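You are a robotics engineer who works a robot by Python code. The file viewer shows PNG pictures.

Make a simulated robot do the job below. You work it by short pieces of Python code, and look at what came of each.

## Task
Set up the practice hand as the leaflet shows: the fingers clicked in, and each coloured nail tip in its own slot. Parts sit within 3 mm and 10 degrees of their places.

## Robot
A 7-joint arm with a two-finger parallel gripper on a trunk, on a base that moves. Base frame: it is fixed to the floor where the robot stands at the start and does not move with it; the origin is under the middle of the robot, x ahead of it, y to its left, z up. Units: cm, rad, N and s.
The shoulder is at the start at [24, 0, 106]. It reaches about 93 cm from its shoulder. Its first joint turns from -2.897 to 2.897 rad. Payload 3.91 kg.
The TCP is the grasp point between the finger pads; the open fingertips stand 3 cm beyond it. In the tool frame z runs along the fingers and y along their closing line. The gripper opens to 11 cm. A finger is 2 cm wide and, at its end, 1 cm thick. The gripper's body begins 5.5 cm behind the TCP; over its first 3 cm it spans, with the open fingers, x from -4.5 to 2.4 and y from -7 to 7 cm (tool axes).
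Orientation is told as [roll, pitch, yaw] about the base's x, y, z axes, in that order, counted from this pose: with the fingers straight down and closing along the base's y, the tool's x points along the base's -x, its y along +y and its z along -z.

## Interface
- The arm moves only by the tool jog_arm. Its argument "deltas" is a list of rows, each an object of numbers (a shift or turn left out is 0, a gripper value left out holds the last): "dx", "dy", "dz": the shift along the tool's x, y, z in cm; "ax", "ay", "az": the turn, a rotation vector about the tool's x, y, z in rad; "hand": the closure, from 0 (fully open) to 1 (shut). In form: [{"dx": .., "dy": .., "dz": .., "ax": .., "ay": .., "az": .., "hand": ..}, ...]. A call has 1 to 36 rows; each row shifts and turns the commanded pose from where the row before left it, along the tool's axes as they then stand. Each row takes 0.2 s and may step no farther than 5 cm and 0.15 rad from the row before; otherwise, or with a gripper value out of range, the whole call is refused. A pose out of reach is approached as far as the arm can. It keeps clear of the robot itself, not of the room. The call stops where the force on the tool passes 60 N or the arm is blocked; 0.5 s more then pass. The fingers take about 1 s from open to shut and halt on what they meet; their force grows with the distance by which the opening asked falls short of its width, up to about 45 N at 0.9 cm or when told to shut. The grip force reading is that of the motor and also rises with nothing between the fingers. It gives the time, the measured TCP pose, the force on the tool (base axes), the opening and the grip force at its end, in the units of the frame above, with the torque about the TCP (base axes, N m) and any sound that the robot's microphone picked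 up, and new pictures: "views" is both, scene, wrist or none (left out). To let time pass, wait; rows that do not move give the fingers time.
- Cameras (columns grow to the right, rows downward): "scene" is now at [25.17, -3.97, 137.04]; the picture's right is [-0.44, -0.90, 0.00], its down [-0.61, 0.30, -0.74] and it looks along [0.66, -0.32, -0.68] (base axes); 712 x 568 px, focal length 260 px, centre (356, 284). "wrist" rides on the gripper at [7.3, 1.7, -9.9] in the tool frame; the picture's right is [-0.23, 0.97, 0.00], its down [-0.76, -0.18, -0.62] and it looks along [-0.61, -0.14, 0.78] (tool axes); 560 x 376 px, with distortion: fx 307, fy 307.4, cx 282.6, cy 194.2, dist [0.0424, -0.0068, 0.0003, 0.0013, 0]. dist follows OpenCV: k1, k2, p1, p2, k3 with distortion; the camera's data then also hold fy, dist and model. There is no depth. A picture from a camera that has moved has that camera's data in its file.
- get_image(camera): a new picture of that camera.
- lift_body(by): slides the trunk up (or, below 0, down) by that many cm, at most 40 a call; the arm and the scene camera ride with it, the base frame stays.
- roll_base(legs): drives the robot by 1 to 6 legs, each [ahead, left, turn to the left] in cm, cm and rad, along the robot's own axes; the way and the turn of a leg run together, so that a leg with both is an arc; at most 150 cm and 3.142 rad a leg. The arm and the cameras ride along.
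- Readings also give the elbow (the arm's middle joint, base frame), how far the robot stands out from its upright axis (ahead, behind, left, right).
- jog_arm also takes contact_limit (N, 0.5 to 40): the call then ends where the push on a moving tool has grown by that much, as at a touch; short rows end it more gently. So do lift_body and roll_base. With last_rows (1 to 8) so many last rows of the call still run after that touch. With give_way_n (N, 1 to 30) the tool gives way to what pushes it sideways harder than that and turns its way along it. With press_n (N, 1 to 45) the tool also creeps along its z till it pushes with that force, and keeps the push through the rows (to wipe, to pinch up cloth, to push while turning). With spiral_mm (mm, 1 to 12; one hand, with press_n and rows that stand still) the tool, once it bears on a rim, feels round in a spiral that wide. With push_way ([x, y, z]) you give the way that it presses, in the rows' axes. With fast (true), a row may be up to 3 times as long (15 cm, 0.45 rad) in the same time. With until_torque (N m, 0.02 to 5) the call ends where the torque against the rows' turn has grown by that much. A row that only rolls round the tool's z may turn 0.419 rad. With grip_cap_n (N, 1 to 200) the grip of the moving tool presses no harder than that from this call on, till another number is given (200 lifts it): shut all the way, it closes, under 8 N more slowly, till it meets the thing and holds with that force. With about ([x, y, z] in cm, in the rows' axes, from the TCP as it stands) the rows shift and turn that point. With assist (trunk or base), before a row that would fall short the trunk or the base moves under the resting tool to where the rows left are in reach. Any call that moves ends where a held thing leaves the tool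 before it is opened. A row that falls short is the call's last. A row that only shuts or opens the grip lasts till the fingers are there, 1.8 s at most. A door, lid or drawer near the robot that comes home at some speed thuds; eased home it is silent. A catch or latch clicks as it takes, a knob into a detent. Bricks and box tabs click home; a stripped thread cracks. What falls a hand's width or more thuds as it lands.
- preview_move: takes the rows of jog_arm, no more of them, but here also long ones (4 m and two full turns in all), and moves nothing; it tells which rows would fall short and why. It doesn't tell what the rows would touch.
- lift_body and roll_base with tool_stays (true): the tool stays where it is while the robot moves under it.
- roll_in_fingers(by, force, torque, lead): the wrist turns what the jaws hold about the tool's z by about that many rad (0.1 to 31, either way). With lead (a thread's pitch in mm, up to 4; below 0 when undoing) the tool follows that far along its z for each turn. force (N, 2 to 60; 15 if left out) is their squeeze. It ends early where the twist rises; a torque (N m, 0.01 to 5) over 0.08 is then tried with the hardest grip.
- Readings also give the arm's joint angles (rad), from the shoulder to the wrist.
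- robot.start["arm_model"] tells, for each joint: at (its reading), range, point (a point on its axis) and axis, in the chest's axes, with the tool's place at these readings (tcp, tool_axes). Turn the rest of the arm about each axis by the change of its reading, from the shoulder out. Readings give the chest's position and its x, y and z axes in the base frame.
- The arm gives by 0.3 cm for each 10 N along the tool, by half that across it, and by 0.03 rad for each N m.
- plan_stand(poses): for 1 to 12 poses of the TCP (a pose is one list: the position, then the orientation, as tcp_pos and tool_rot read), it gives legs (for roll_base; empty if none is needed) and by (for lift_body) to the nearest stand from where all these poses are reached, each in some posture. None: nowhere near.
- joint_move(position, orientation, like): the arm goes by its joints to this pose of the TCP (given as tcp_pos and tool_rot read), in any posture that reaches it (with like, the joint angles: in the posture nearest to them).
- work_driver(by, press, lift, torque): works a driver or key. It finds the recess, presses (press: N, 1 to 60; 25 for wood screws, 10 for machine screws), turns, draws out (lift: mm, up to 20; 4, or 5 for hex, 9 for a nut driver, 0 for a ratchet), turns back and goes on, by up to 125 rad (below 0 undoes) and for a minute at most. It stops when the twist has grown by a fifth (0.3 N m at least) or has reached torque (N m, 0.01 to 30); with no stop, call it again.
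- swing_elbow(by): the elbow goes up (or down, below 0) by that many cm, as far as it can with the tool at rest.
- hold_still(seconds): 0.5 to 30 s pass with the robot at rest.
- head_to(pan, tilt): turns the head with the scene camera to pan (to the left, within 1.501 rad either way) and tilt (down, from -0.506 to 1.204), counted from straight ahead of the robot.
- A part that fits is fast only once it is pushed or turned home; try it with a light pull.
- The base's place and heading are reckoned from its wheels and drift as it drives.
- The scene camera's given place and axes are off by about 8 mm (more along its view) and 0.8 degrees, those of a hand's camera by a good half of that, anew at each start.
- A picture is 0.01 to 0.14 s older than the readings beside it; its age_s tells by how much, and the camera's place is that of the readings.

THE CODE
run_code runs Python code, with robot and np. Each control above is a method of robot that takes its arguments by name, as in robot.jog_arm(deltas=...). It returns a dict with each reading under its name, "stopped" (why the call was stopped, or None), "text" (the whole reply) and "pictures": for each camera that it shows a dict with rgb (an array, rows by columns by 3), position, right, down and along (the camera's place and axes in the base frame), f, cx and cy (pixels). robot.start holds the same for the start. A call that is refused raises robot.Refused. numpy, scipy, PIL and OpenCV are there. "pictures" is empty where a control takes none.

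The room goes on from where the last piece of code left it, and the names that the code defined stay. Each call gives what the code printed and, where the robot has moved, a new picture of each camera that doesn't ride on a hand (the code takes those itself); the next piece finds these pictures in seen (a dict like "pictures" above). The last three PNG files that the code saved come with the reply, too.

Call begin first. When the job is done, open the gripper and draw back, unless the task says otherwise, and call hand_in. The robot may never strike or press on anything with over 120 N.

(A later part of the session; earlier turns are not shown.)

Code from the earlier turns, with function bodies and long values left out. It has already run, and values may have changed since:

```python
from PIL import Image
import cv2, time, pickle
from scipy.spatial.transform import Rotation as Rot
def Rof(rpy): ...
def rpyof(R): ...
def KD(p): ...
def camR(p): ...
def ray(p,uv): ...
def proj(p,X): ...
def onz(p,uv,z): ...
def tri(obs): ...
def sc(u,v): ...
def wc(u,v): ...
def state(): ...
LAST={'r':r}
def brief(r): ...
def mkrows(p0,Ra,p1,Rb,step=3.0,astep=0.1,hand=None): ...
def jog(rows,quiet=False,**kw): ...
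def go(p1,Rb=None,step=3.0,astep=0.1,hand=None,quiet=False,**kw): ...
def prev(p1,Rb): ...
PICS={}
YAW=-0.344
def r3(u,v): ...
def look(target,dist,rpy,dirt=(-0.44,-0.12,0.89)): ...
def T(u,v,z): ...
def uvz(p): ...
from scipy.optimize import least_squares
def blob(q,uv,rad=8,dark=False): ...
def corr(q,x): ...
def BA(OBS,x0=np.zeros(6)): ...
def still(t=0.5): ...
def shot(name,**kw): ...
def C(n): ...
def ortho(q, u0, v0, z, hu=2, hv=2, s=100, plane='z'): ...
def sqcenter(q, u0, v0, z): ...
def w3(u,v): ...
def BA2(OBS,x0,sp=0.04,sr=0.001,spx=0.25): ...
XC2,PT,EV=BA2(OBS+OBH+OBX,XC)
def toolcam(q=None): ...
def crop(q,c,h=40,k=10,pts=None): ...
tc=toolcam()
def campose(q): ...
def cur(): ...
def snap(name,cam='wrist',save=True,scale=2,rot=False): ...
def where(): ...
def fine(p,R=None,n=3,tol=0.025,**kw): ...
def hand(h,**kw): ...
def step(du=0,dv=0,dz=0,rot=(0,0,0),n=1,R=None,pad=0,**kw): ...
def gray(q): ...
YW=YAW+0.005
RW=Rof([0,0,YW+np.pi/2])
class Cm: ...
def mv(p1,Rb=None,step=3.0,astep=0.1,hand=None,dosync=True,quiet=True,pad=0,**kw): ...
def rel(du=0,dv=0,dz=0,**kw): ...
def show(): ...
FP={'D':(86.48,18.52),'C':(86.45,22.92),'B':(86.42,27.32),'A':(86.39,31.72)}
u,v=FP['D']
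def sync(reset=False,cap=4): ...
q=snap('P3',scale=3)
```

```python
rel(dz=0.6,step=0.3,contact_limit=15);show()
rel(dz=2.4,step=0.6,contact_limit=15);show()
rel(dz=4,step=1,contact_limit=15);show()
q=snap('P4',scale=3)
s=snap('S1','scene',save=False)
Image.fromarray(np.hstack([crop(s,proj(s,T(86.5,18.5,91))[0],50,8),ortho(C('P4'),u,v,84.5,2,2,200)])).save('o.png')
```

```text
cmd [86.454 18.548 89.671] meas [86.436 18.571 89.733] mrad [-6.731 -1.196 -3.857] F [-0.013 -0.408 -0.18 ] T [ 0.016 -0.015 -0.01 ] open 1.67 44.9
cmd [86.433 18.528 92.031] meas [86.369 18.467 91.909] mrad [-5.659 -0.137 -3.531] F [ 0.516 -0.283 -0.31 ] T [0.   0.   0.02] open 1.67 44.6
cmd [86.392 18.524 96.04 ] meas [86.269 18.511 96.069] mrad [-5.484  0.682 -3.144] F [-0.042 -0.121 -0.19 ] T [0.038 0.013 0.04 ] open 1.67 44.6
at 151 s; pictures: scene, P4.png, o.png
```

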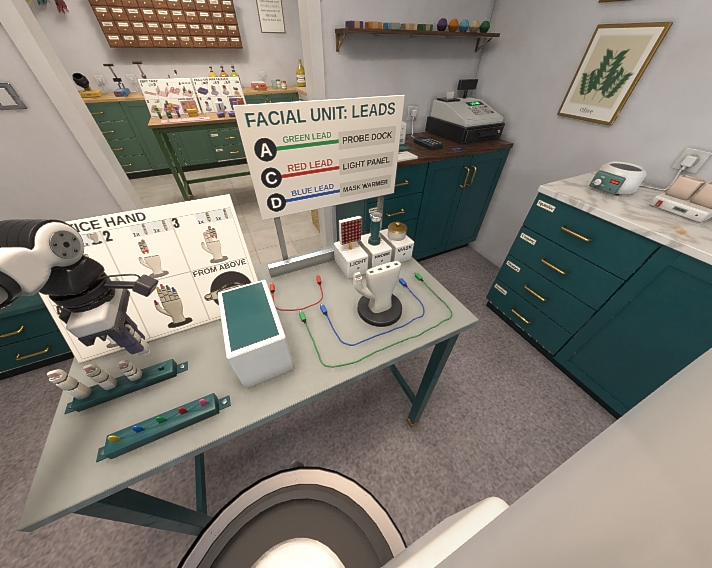

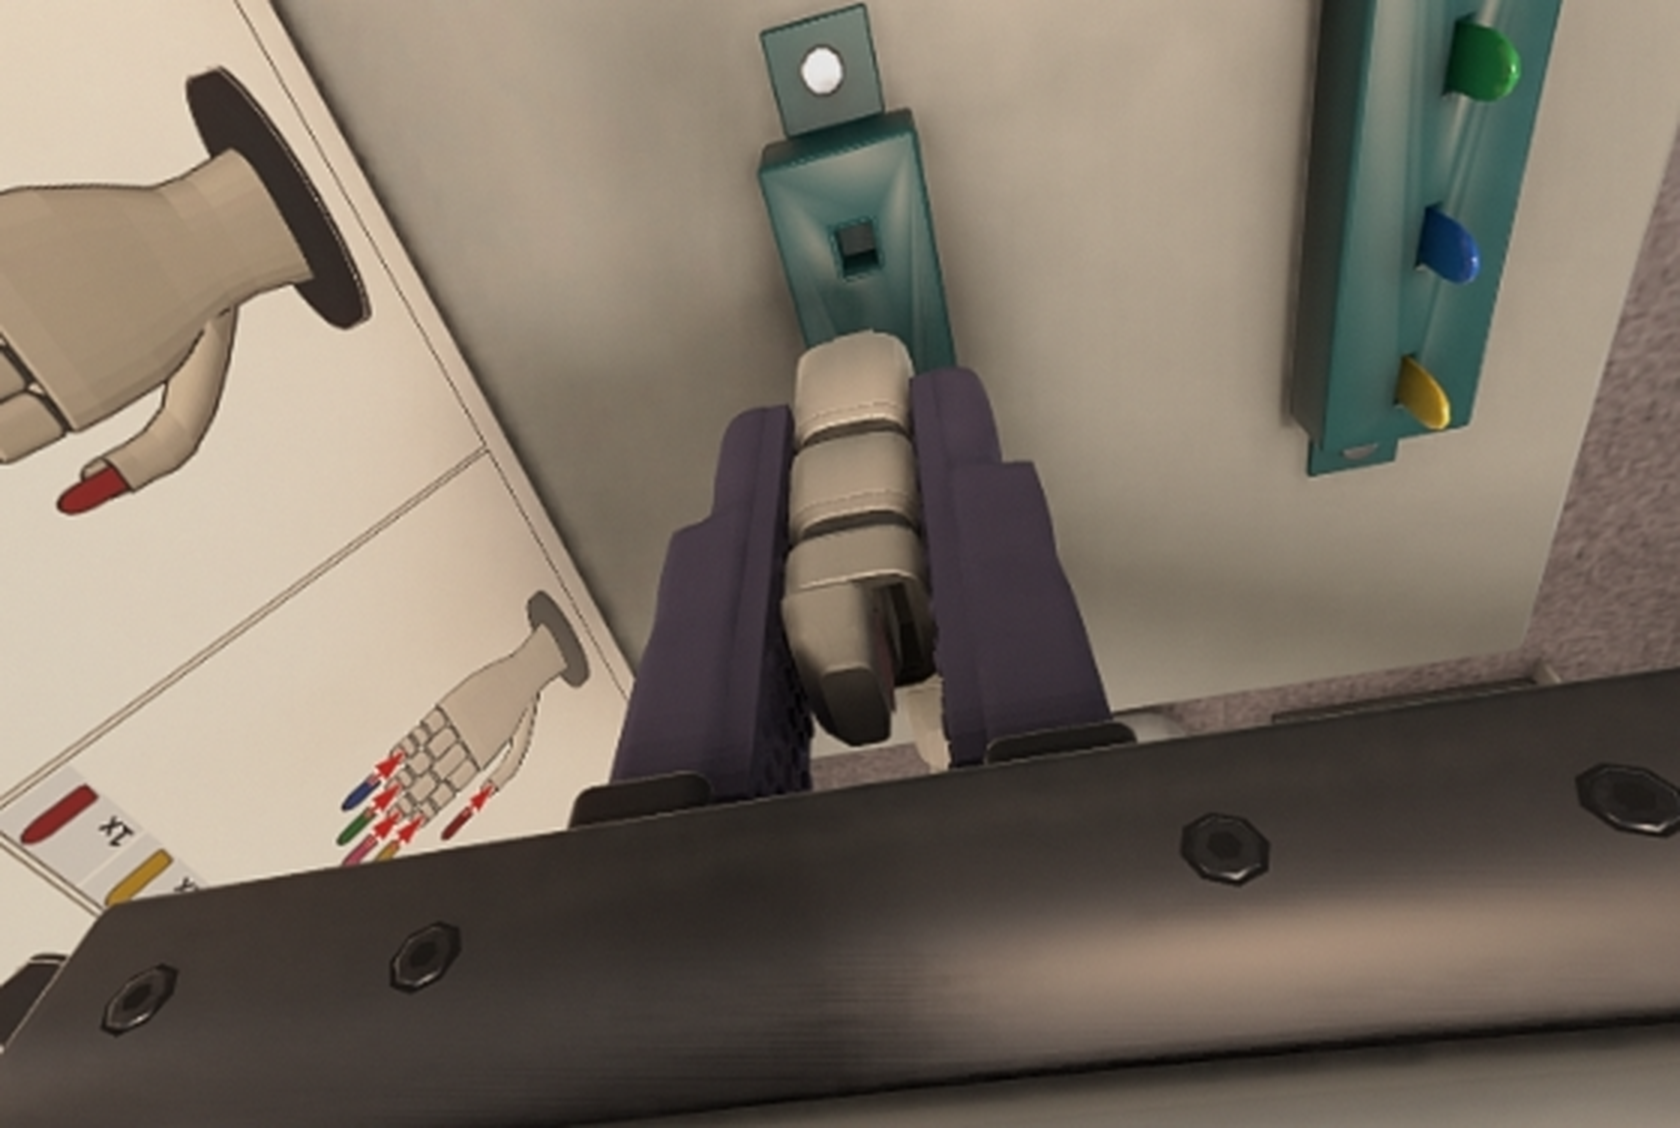

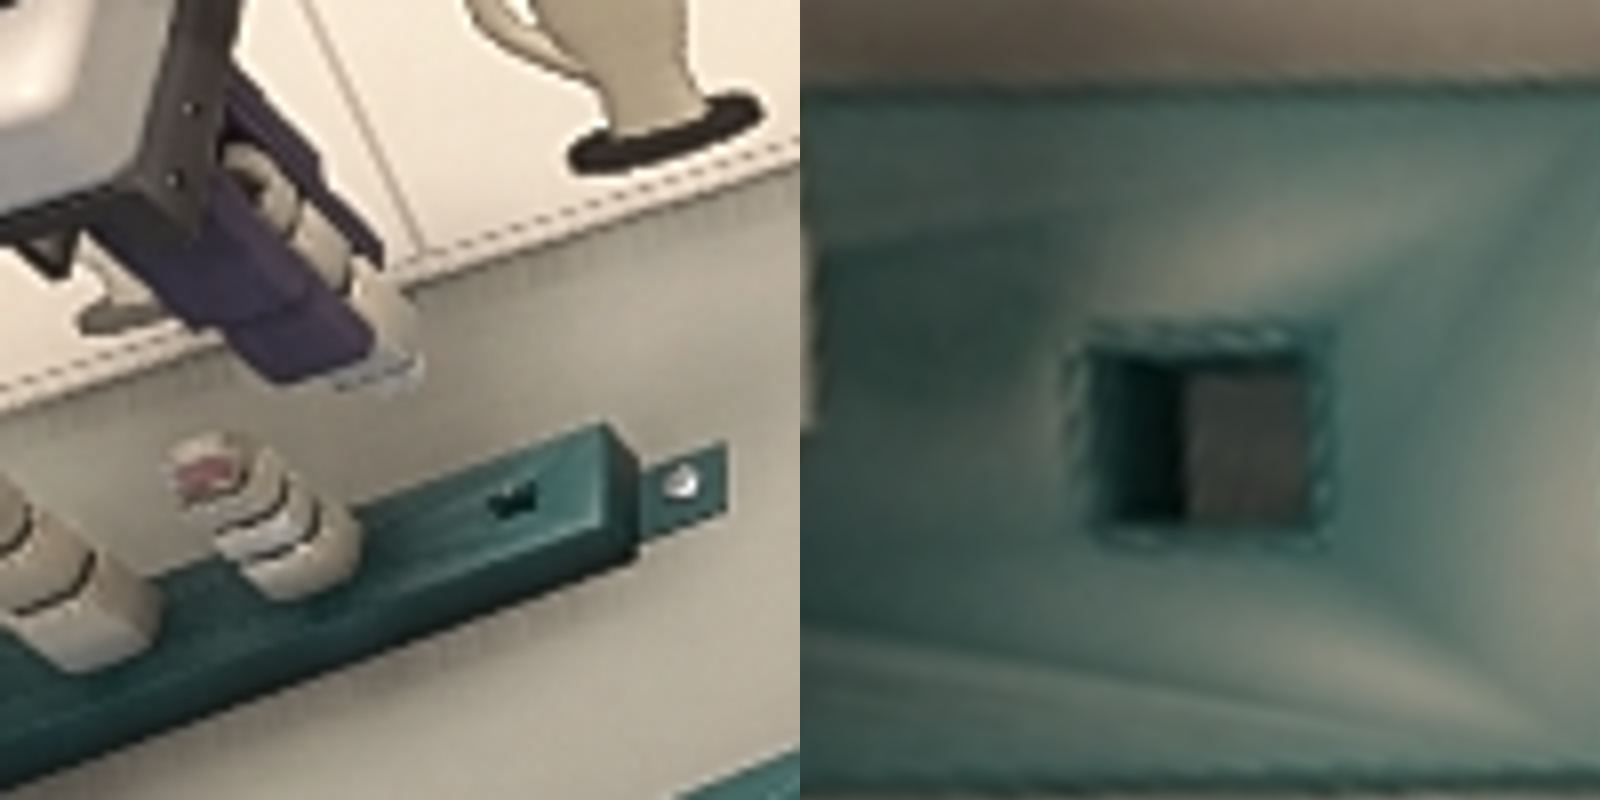

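```python
SK={k:uvz(PT[k]) for k in ('s1','s2','s3','s4')}
def carry(u,v,z,R=None,zc=112):
    R=RW if R is None else R
    a=uvz(Cm.p)
    if a[2]<zc-0.3: mv(T(a[0],a[1],zc),dosync=False)
    mv(T(u,v,zc),R,step=4); mv(T(u,v,z),R)
def sockerr(keys,z=97.22,name='tmp'):
    q=snap(name,save=False); c=C(name); out=[]
    for k in keys:
        X,a=sqcenter(c,SK[k][0],SK[k][1],z)
        out.append(uvz(X-q['tcp'])[:2]-(SK[k][:2]-SK[keys[0]][:2])); print(k,'seen',uvz(X)[:2],round(a,2),'first socket - tcp',out[-1])
    return out
carry(SK['s1'][0],SK['s1'][1]+0.045,107);show();sockerr(['s1','s2','s3'])
mv(T(SK['s1'][0],SK['s1'][1]+0.045,105.5),RW);show();sockerr(['s1','s2','s3'])
q=snap('P5',scale=3)
print(onz(tc,w3(856,332),5.65))
```

```text
cmd [ 82.772 -30.741 107.049] meas [ 82.726 -30.645 107.198] mrad [-0.835 -2.351 -2.002] F [-0.384 -0.35  -0.58 ] T [ 0.012  0.026 -0.01 ] open 1.54 38.4
s1 seen [ 82.772 -30.824] 1.67 first socket - tcp [ 0.046 -0.179]
s2 seen [ 82.778 -33.136] 0.86 first socket - tcp [ 0.046 -0.195]
s3 seen [ 82.736 -35.736] 1.22 first socket - tcp [-0.002 -0.497]
cmd [ 82.787 -30.767 105.511] meas [ 82.789 -30.747 105.543] mrad [-2.54  -0.836 -1.126] F [ 0.146 -0.468 -0.16 ] T [-0.016  0.015  0.   ] open 1.54 38.9
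s1 seen [ 82.768 -30.801] 1.66 first socket - tcp [-0.021 -0.054]
s2 seen [ 82.86  -33.134] 0.82 first socket - tcp [ 0.064 -0.091]
s3 seen [ 82.892 -35.432] 0.84 first socket - tcp [ 0.092 -0.091]
[0.5   0.035 5.65 ]
at 159 s; pictures: scene, P5.png
```

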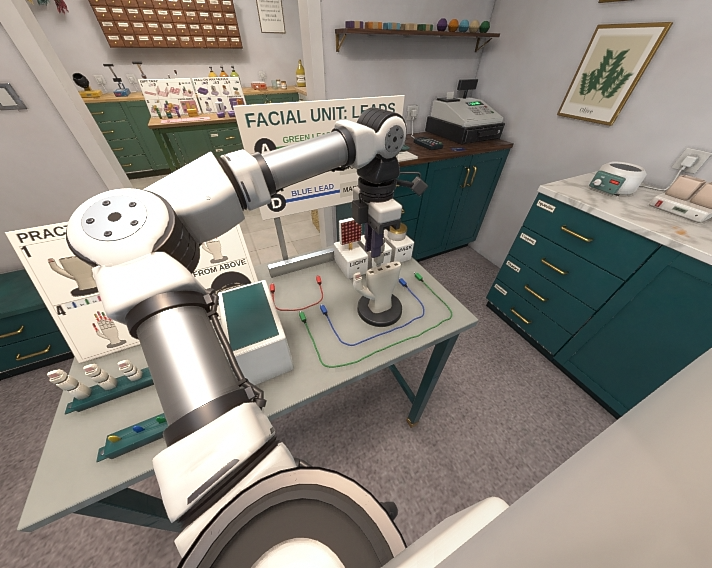

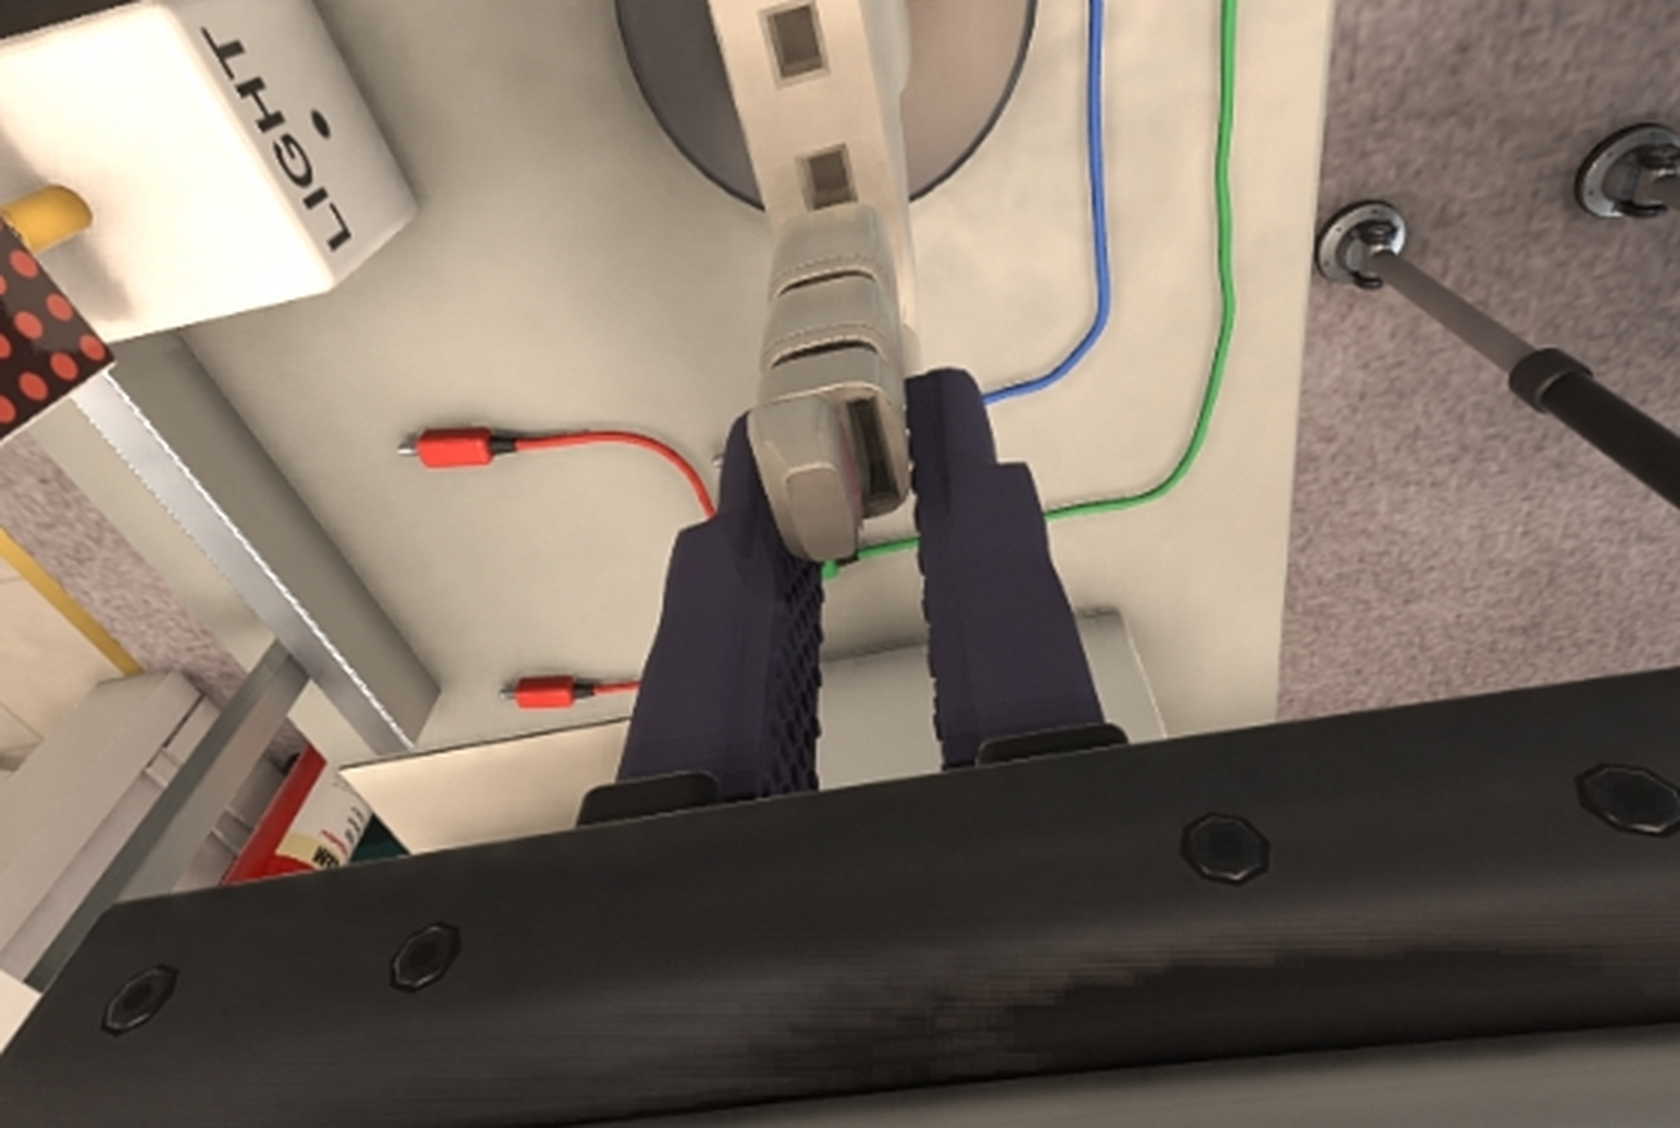

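```python
s=snap('S2','scene',save=False)
Image.fromarray(crop(s,proj(s,T(82.8,-31,101))[0],45,14)).save('o.png')
Image.fromarray(np.hstack([crop(PICS['P4'],(285,175),75,5),crop(PICS['P5'],(277,125),75,5)])).save('o2.png')
print(s['position'],uvz(s['position']))
```

```text
[ 37.62 -20.8  137.12] [ 42.431  -6.894 137.12 ]
at 159 s; pictures: o.png, o2.png
```

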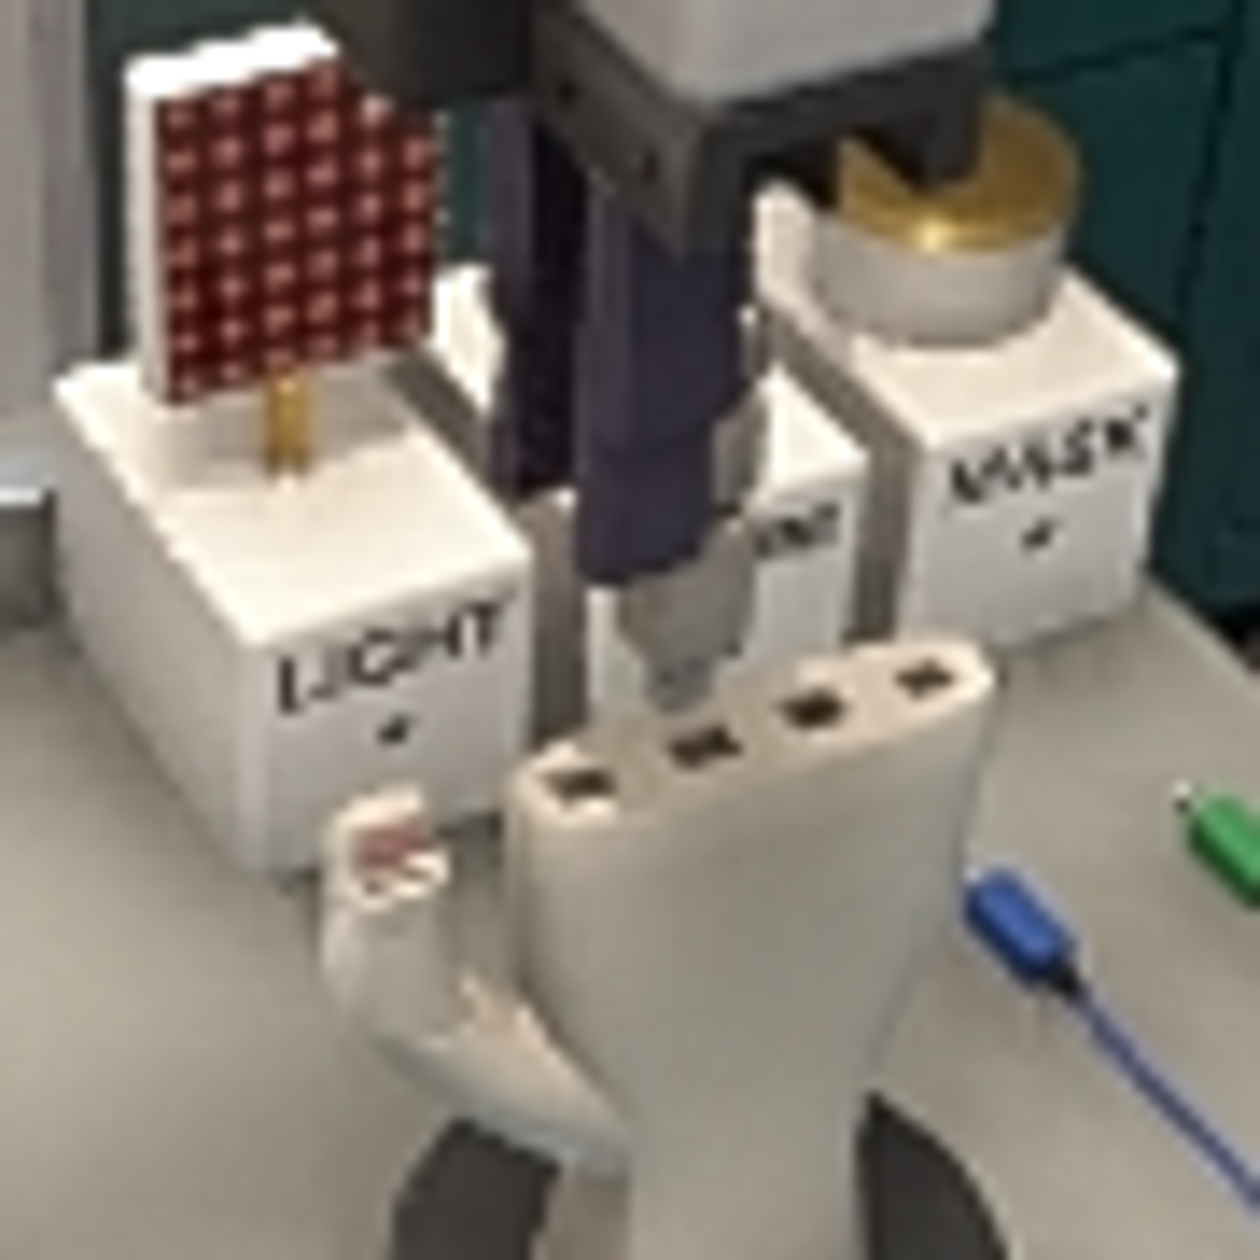

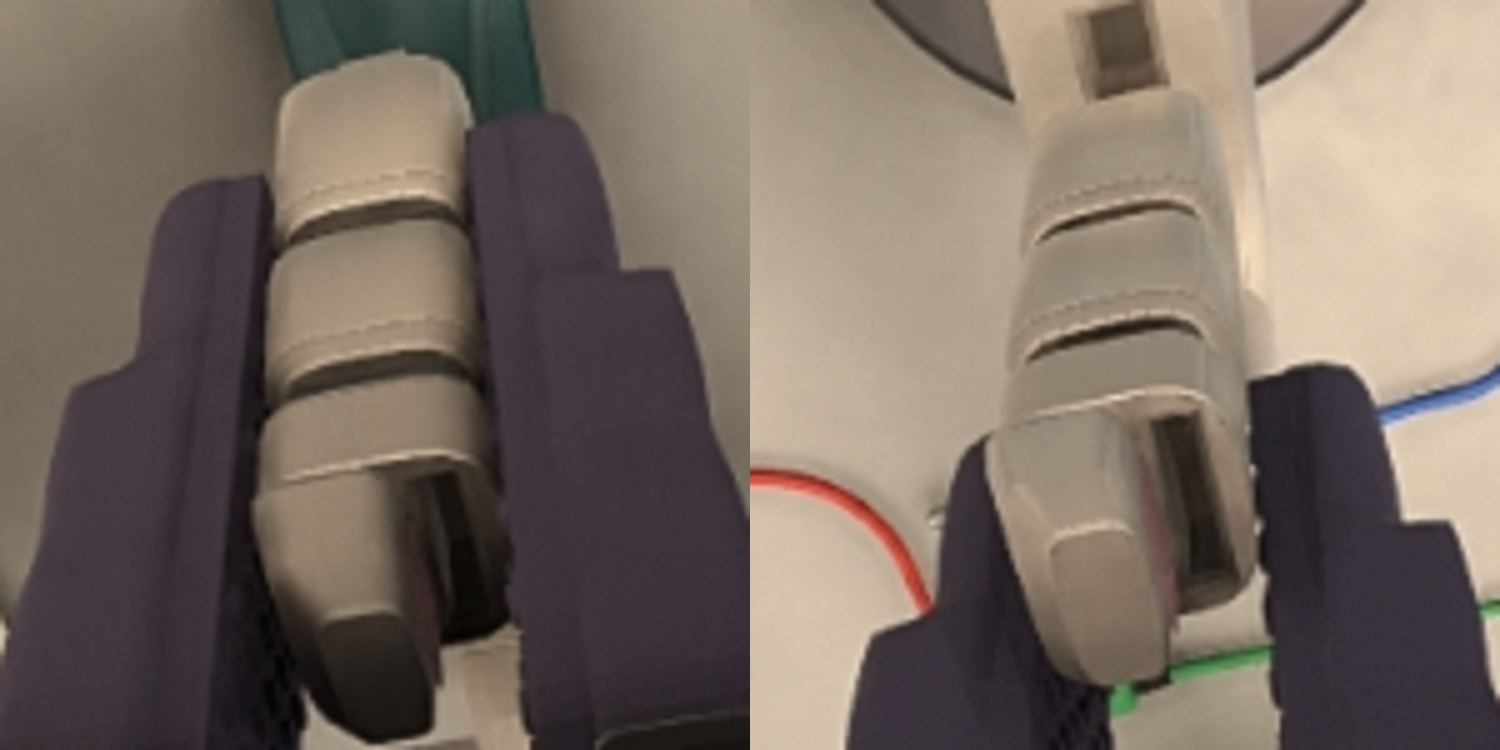

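```python
def a4(u,v): return np.array([210+(u+.5)/5-.5,100+(v+.5)/5-.5])
def a5(u,v): return np.array([202+(u-750+.5)/5-.5,50+(v+.5)/5-.5])
def onx(q,uv,x): o,d=ray(q,uv); return o+d*(x-o[0])/d[0]
feat=[(('z',-3.0),(322,620),(1050,542)),(('z',-3.0),(402,615),(1128,527)),(('z',-3.0),(433,725),(1163,675)),(('z',-3.0),(345,733),(1080,680)),
(('z',-1.85),(452,472),(1190,413)),(('z',-1.85),(418,477),(1152,420)),(('z',-1.9),(365,469),(1100,405)),
(('x',0.9),(375,360),(1115,320)),(('x',0.95),(370,205),(1115,205)),(('z',5.65),(402,50),(1165,88)),(('z',5.65),(330,62),(1093,101))]
X=np.array([(onz if f[0][0]=='z' else onx)(tc,a4(*f[1]),f[0][1]) for f in feat]);print(X)
Y=np.array([a5(*f[2]) for f in feat])
PEG=np.array([0.045,0,5.65])
sc0=np.round(proj(s,T(82.8,-31,101))[0])-45
def s14(u,v): return sc0+np.array([(u+.5)/14-.5,(v+.5)/14-.5])
off=np.mean([s14(*a)-proj(s,PT[k])[0] for k,a in [('s1',(583,783)),('s2',(705,745)),('s3',(815,708)),('s4',(924,678))]],0);print(off)
q=PICS['P5']
def mod(x,X): return (X-PEG)@Rot.from_rotvec(x[3:]).as_matrix().T+PEG+x[:3]
for ws in (0,1):
    f=least_squares(lambda x: np.r_[(proj(tc,mod(x,X))-Y).ravel(),x[3:]/[0.02,0.2,0.02],ws*(proj(s,q['tcp']+q['R']@(PEG+x[:3]))[0]+off-s14(680,697))],np.zeros(6))
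    print(f.x,f.fun.std(),'peg world',uvz(q['tcp']+q['R']@(PEG+f.x[:3])),f.fun[-2:])
```

```text
[[ 0.592 -0.375 -3.   ]
 [ 0.52   0.128 -3.   ]
 [-0.526  0.116 -3.   ]
 [-0.469 -0.48  -3.   ]
 [ 0.667  0.533 -1.85 ]
 [ 0.677  0.299 -1.85 ]
 [ 0.866 -0.029 -1.9  ]
 [ 0.9    0.057 -0.682]
 [ 0.95   0.042  1.557]
 [ 0.479  0.304  5.65 ]
 [ 0.523 -0.477  5.65 ]]
[-2.266 -2.578]
[ 1.838  0.12   1.07  -0.011  0.004 -0.001] 0.6286239774402247 peg world [ 82.682 -32.648  98.828] [ 0. -0.]
[ 1.823  0.118  1.121 -0.012  0.006 -0.001] 0.6505428642212493 peg world [ 82.684 -32.633  98.776] [ 0.334 -0.714]
at 159 s; pictures: none, as the robot has not moved
```

```python
OFF=f.x[:3].copy()
def slipcheck(ref,box):
    q=snap('tmp',save=False); x0,y0,x1,y1=box
    t=gray(PICS[ref])[y0:y1,x0:x1].astype('f'); g=gray(q).astype('f')
    m=cv2.matchTemplate(g[max(0,y0-30):y1+30,x0-30:x1+30],t,cv2.TM_CCOEFF_NORMED); j,i=np.unravel_index(m.argmax(),m.shape)
    print('slip px',i-30,j-min(30,y0),round(float(m.max()),2)); return abs(i-30)+abs(j-min(30,y0))
tgt=np.array([SK['s1'][0],SK['s1'][1]])-uvz(RW@(PEG+OFF))[:2]+[0.05,-0.04]
print(tgt)
mv(T(tgt[0],tgt[1],105.0),step=0.2);show();slipcheck('P5',(260,85,295,175))
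q=snap('P6',scale=3)
sockerr(['s1','s2','s3'])
print('peg',uvz(q['tcp']+q['R']@(PEG+OFF)))
```

```text
[ 82.945 -28.99 ]
cmd [ 82.969 -28.994 104.947] meas [ 83.04  -29.009 104.79 ] mrad [-0.522 -2.102 -1.83 ] F [-0.101 -0.015 -0.11 ] T [0.006 0.013 0.   ] open 1.54 38.5
slip px 0 0 0.98
s1 seen [ 82.788 -30.791] 1.65 first socket - tcp [-0.252 -1.782]
s2 seen [ 82.843 -33.183] 0.85 first socket - tcp [-0.204 -1.878]
s3 seen [ 82.798 -35.412] 1.7 first socket - tcp [-0.254 -1.809]
peg [ 82.943 -30.881  98.019]
at 162 s; pictures: scene, P6.png
```

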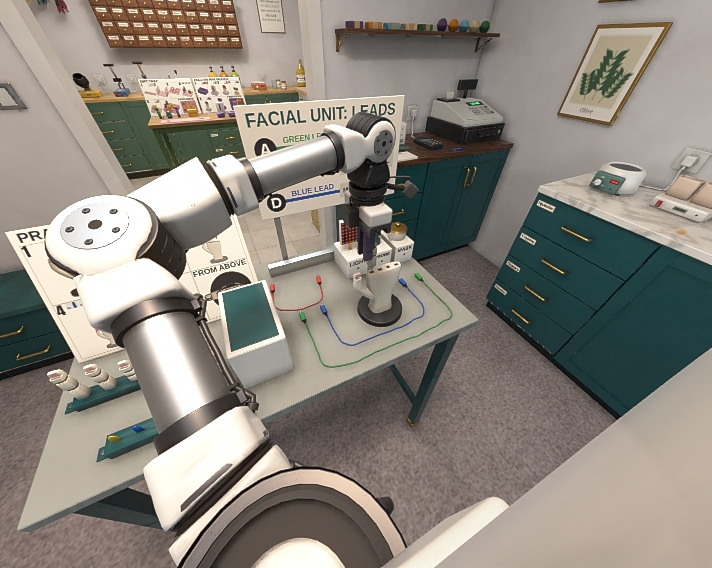

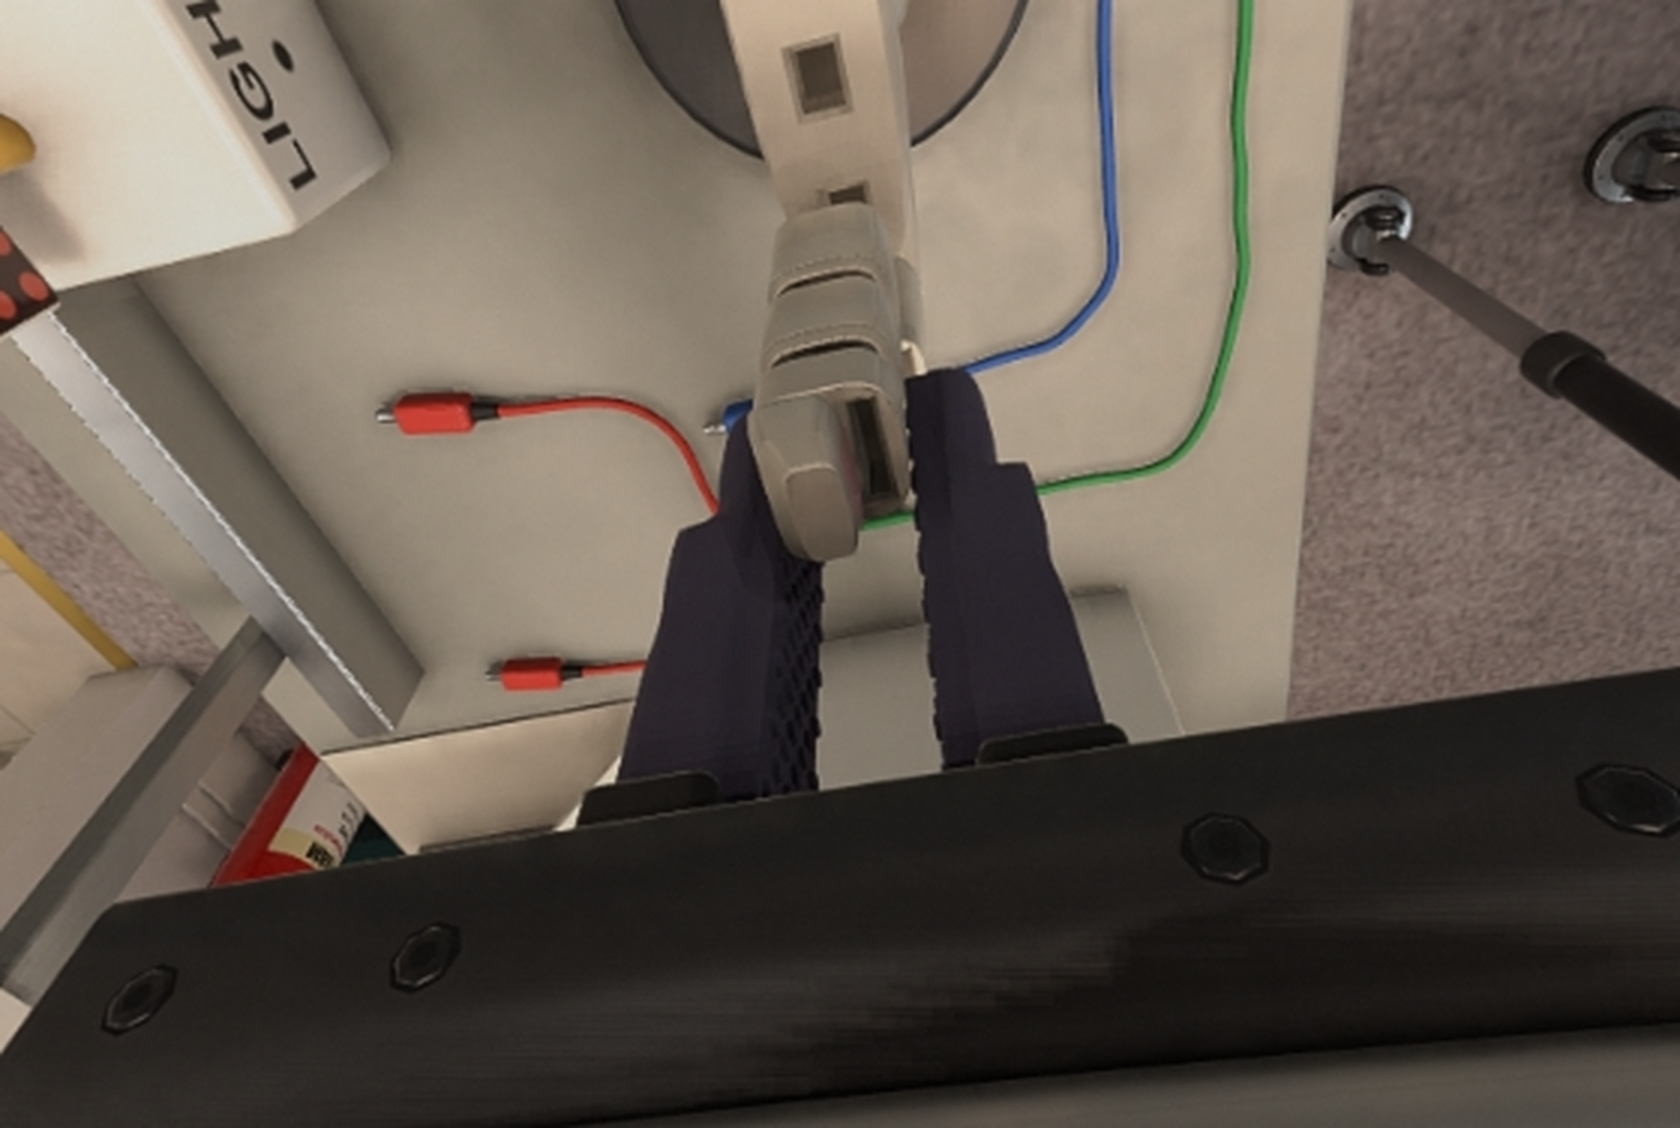

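```python
rel(du=-0.11,dz=-0.55,step=0.1,contact_limit=3);show();slipcheck('P5',(260,85,295,175))
q=snap('P7',save=False)
sockerr(['s1','s2'])
print('peg',uvz(q['tcp']+q['R']@(PEG+OFF)),uvz(q['R']@(PEG+OFF)))
s=snap('S2','scene',save=False)
Image.fromarray(np.hstack([crop(q,(280,55),40,10),crop(s,proj(s,T(82.8,-31,99))[0],25,16)])).save('o.png')
```

```text
cmd [ 82.874 -28.97  104.406] meas [ 82.917 -28.897 104.431] mrad [-0.045 -0.893 -2.115] F [ 0.176 -0.255 -0.5  ] T [ 0.003 -0.009  0.02 ] open 1.54 38.7
slip px 0 0 0.98
s1 seen [ 82.787 -30.806] 1.67 first socket - tcp [-0.13  -1.909]
s2 seen [ 82.758 -33.051] 0.88 first socket - tcp [-0.166 -1.859]
peg [ 82.811 -30.765  97.66 ] [-0.106 -1.869 -6.771]
at 164 s; pictures: scene, o.png
```

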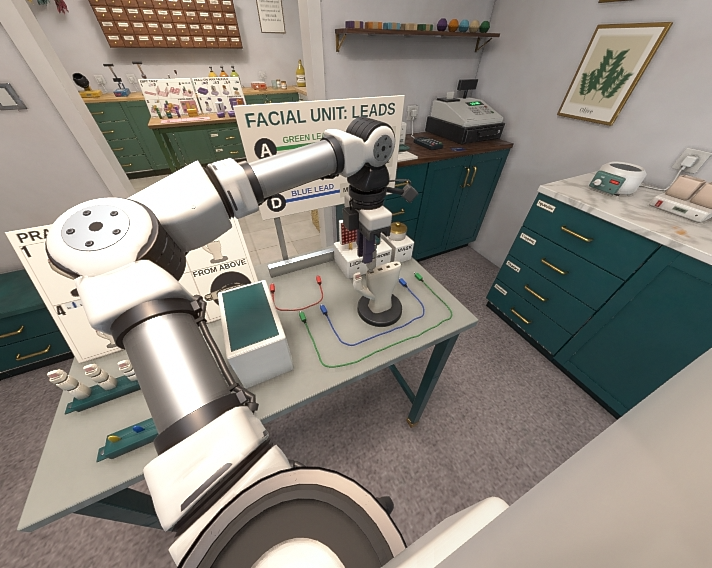

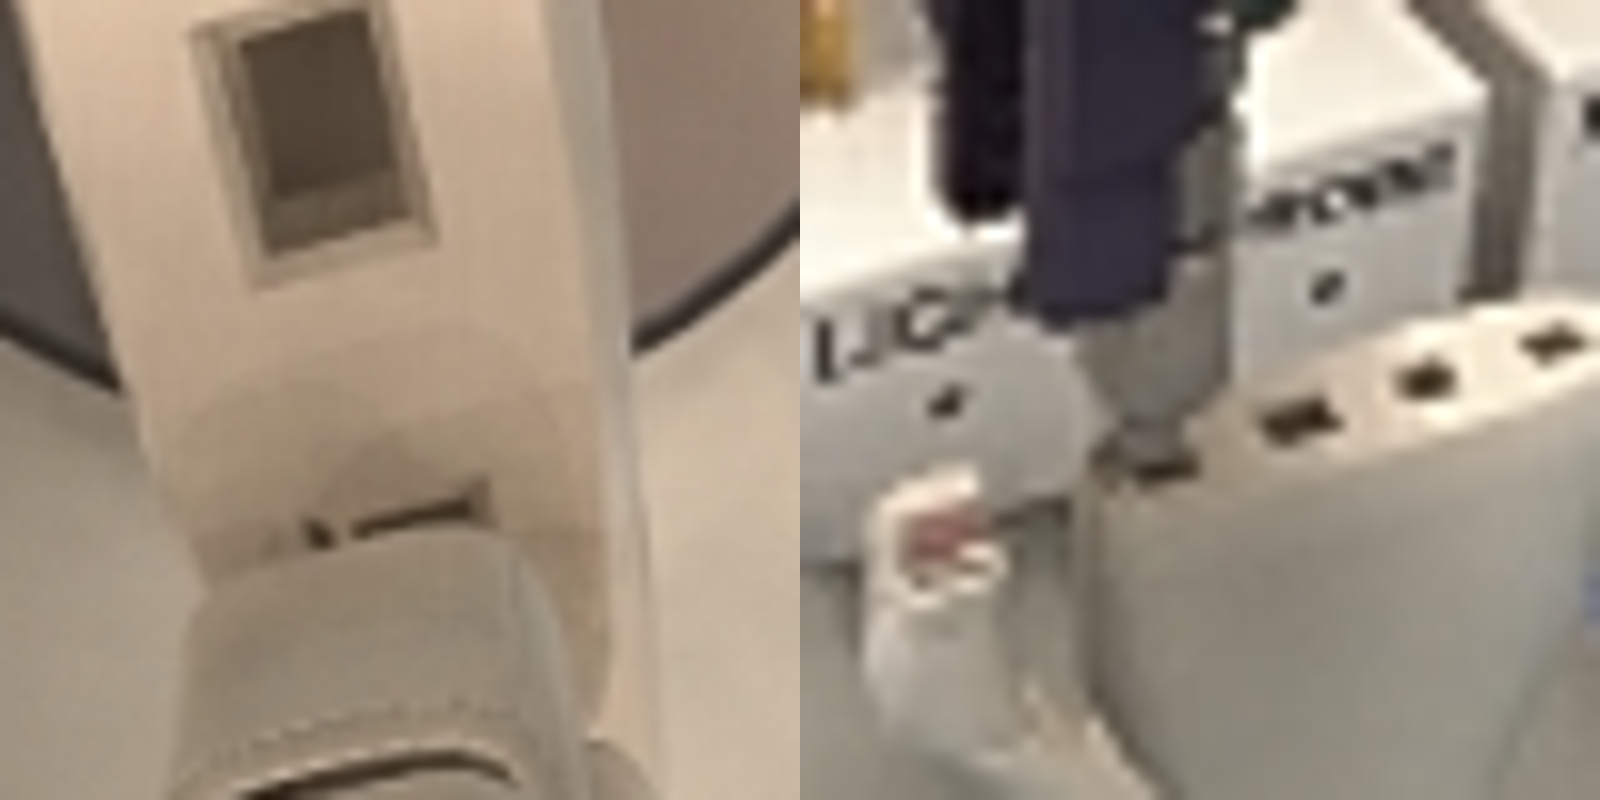

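```python
rel(du=-0.04,dz=-0.2,step=0.1,contact_limit=2,dosync=False);still();show()
for i in range(6):
    r=rel(dz=-0.2,step=0.1,contact_limit=2,dosync=False);still();show();sl=slipcheck('P5',(260,85,295,175))
    if r['stopped'] or sl>1 or np.linalg.norm(LAST['r']['mean force'])>2: break
q=snap('P8',save=False);s=snap('S2','scene',save=False)
Image.fromarray(np.hstack([crop(q,(280,110),100,4),crop(s,proj(s,T(82.8,-31,99))[0],25,16)])).save('o.png')
```

```text
t 165.0 pos [68.27, -55.23, 104.27] rot [0.0, 0.002, 1.231] F [-0.2, 0.1, -0.4] mF None T [-0.01, 0.05, -0.01] open 1.54 grip 38.7 stopped stopped in row 3: the force on the tool changed by as much as was asked; the commanded pose now lies on the row's line, as far along as the tool got
  >> joints allow a turn about the tool's z of: [2.793, -3.142]
  >> stopped in row 3: the force on the tool changed by as much as was asked; the commanded pose now lies on the row's line, as far along as the tool got
cmd [ 82.763 -28.889 104.212] meas [ 82.761 -28.874 104.223] mrad [-3.626  0.518 -1.375] F [-0.176 -0.754  0.49 ] T [-0.079 -0.018  0.   ] open 1.54 38.3
cmd [ 82.763 -28.889 104.012] meas [ 82.694 -29.037 104.108] mrad [-5.911 -0.724 -2.643] F [ 0.101 -1.26   0.78 ] T [-0.083  0.023  0.   ] open 1.54 38.1
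slip px 0 0 0.99
t 168.9 pos [68.1, -55.23, 103.91] rot [-0.001, 0.003, 1.231] F [-0.7, -1.0, -0.4] mF None T [-0.09, 0.02, 0.0] open 1.54 grip 38.0 stopped stopped in row 3: the force on the tool changed by as much as was asked; the commanded pose now lies on the row's line, as far along as the tool got
  >> joints allow a turn about the tool's z of: [2.793, -3.142]
  >> stopped in row 3: the force on the tool changed by as much as was asked; the commanded pose now lies on the row's line, as far along as the tool got
cmd [ 82.739 -28.964 103.807] meas [ 82.742 -28.956 103.803] mrad [-5.893  2.276 -2.784] F [-1.107 -1.831  0.1  ] T [-0.137  0.057 -0.02 ] open 1.54 38.9
slip px 0 0 0.99
at 170 s; pictures: scene, o.png
```

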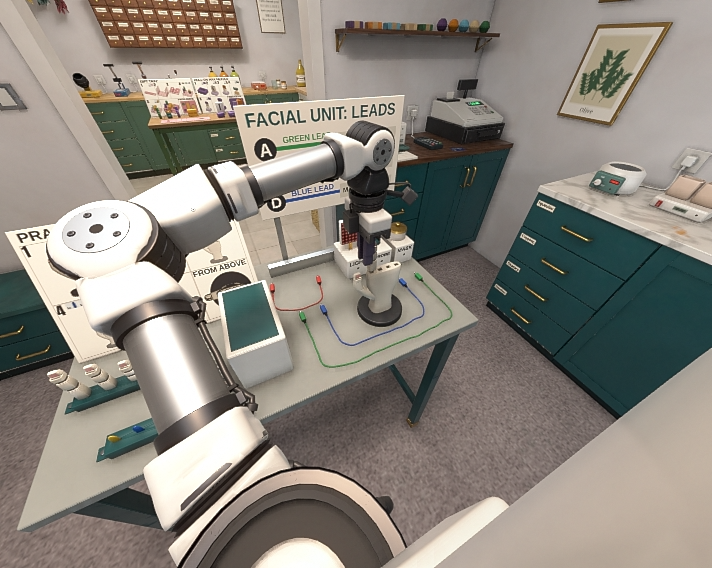

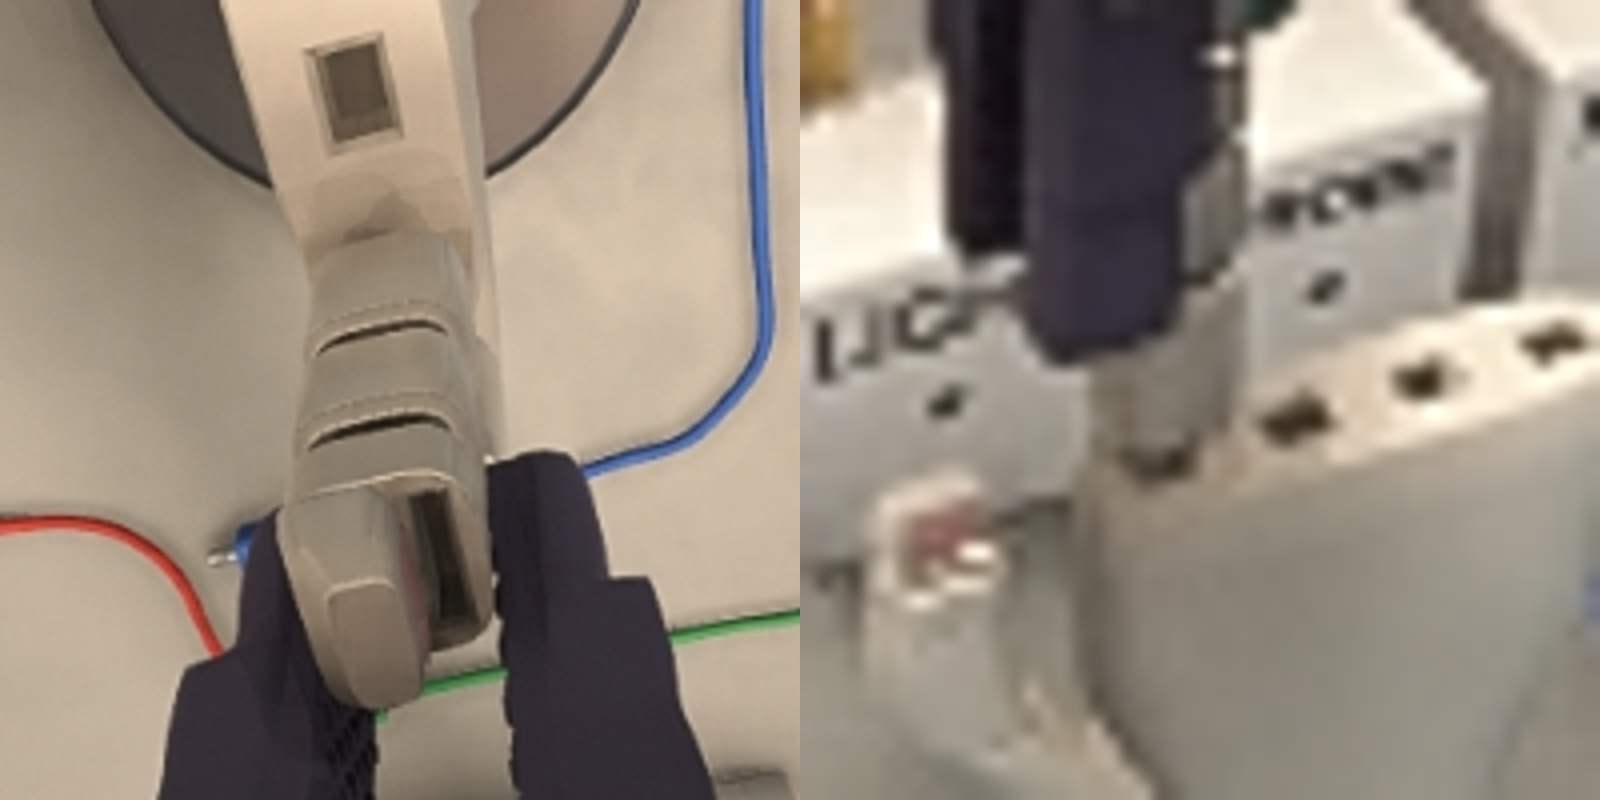

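```python
def force(t=0.6):
    r=still(t); return uvz(np.array(r['mean force']))
def sounds(r):
    for l in r['text'].split('\n'):
        if not l.split(':')[0] in ('t','tcp_pos','tool_rot','wrist_force','mean force','torque','opening','finger_force','joint angles','elbow','trunk travel left (down, up)','robot x, y, heading','stands out','chest position','chest axes','head pan, tilt','joints allow a turn about the tool\'s z of'): print('  >>',l)
def comply(dz=-0.12,n=12,fmax=4,g=0.03,zmin=0,check=None):
    F=force()
    for i in range(n):
        d=np.where(np.abs(F[:2])>0.45,np.clip(F[:2]*g,-0.08,0.08),0)
        r=rel(d[0],d[1],dz,dosync=False);sounds(r);F=force();sounds(LAST['r'])
        p,R=cur();print('cmd',uvz(Cm.p),'meas',uvz(p),'F',F,'open',LAST['r']['opening'])
        if F[2]>fmax or Cm.p[2]<zmin or (check and check()): break
comply(check=lambda: slipcheck('P5',(260,85,295,175))>1,zmin=102.9)
q=snap('P8',save=False);s=snap('S2','scene',save=False)
Image.fromarray(np.hstack([crop(q,(280,110),100,4),crop(s,proj(s,T(82.8,-31,99))[0],25,16)])).save('o.png')
```

```text
cmd [ 82.711 -29.03  103.687] meas [ 82.677 -28.969 103.679] F [ 0.502 -1.817  0.3  ] open 1.54
slip px 0 0 0.99
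cmd [ 82.726 -29.084 103.567] meas [ 82.64  -29.002 103.641] F [-0.761  0.227 -0.33 ] open 1.54
slip px 0 0 0.99
cmd [ 82.703 -29.084 103.447] meas [ 82.64  -29.003 103.64 ] F [-0.502 -0.052 -0.23 ] open 1.54
slip px 0 0 0.99
cmd [ 82.688 -29.084 103.327] meas [ 82.707 -29.071 103.508] F [0.268 1.445 0.13 ] open 1.54
slip px 0 0 0.99
cmd [ 82.688 -29.041 103.207] meas [ 82.797 -29.099 103.383] F [-1.394  1.933  0.16 ] open 1.54
slip px 0 0 0.99
cmd [ 82.646 -28.983 103.087] meas [ 82.795 -29.01  103.236] F [-2.464  0.413  0.76 ] open 1.54
slip px 0 0 0.99
  >> heard: snap
cmd [ 82.572 -28.983 102.967] meas [ 82.735 -29.085 103.046] F [-2.275  1.192  1.01 ] open 1.54
slip px 0 0 0.99
cmd [ 82.504 -28.947 102.847] meas [ 82.728 -29.077 103.051] F [-0.214 -0.055  2.33 ] open 1.54
at 179 s; pictures: scene, o.png
```

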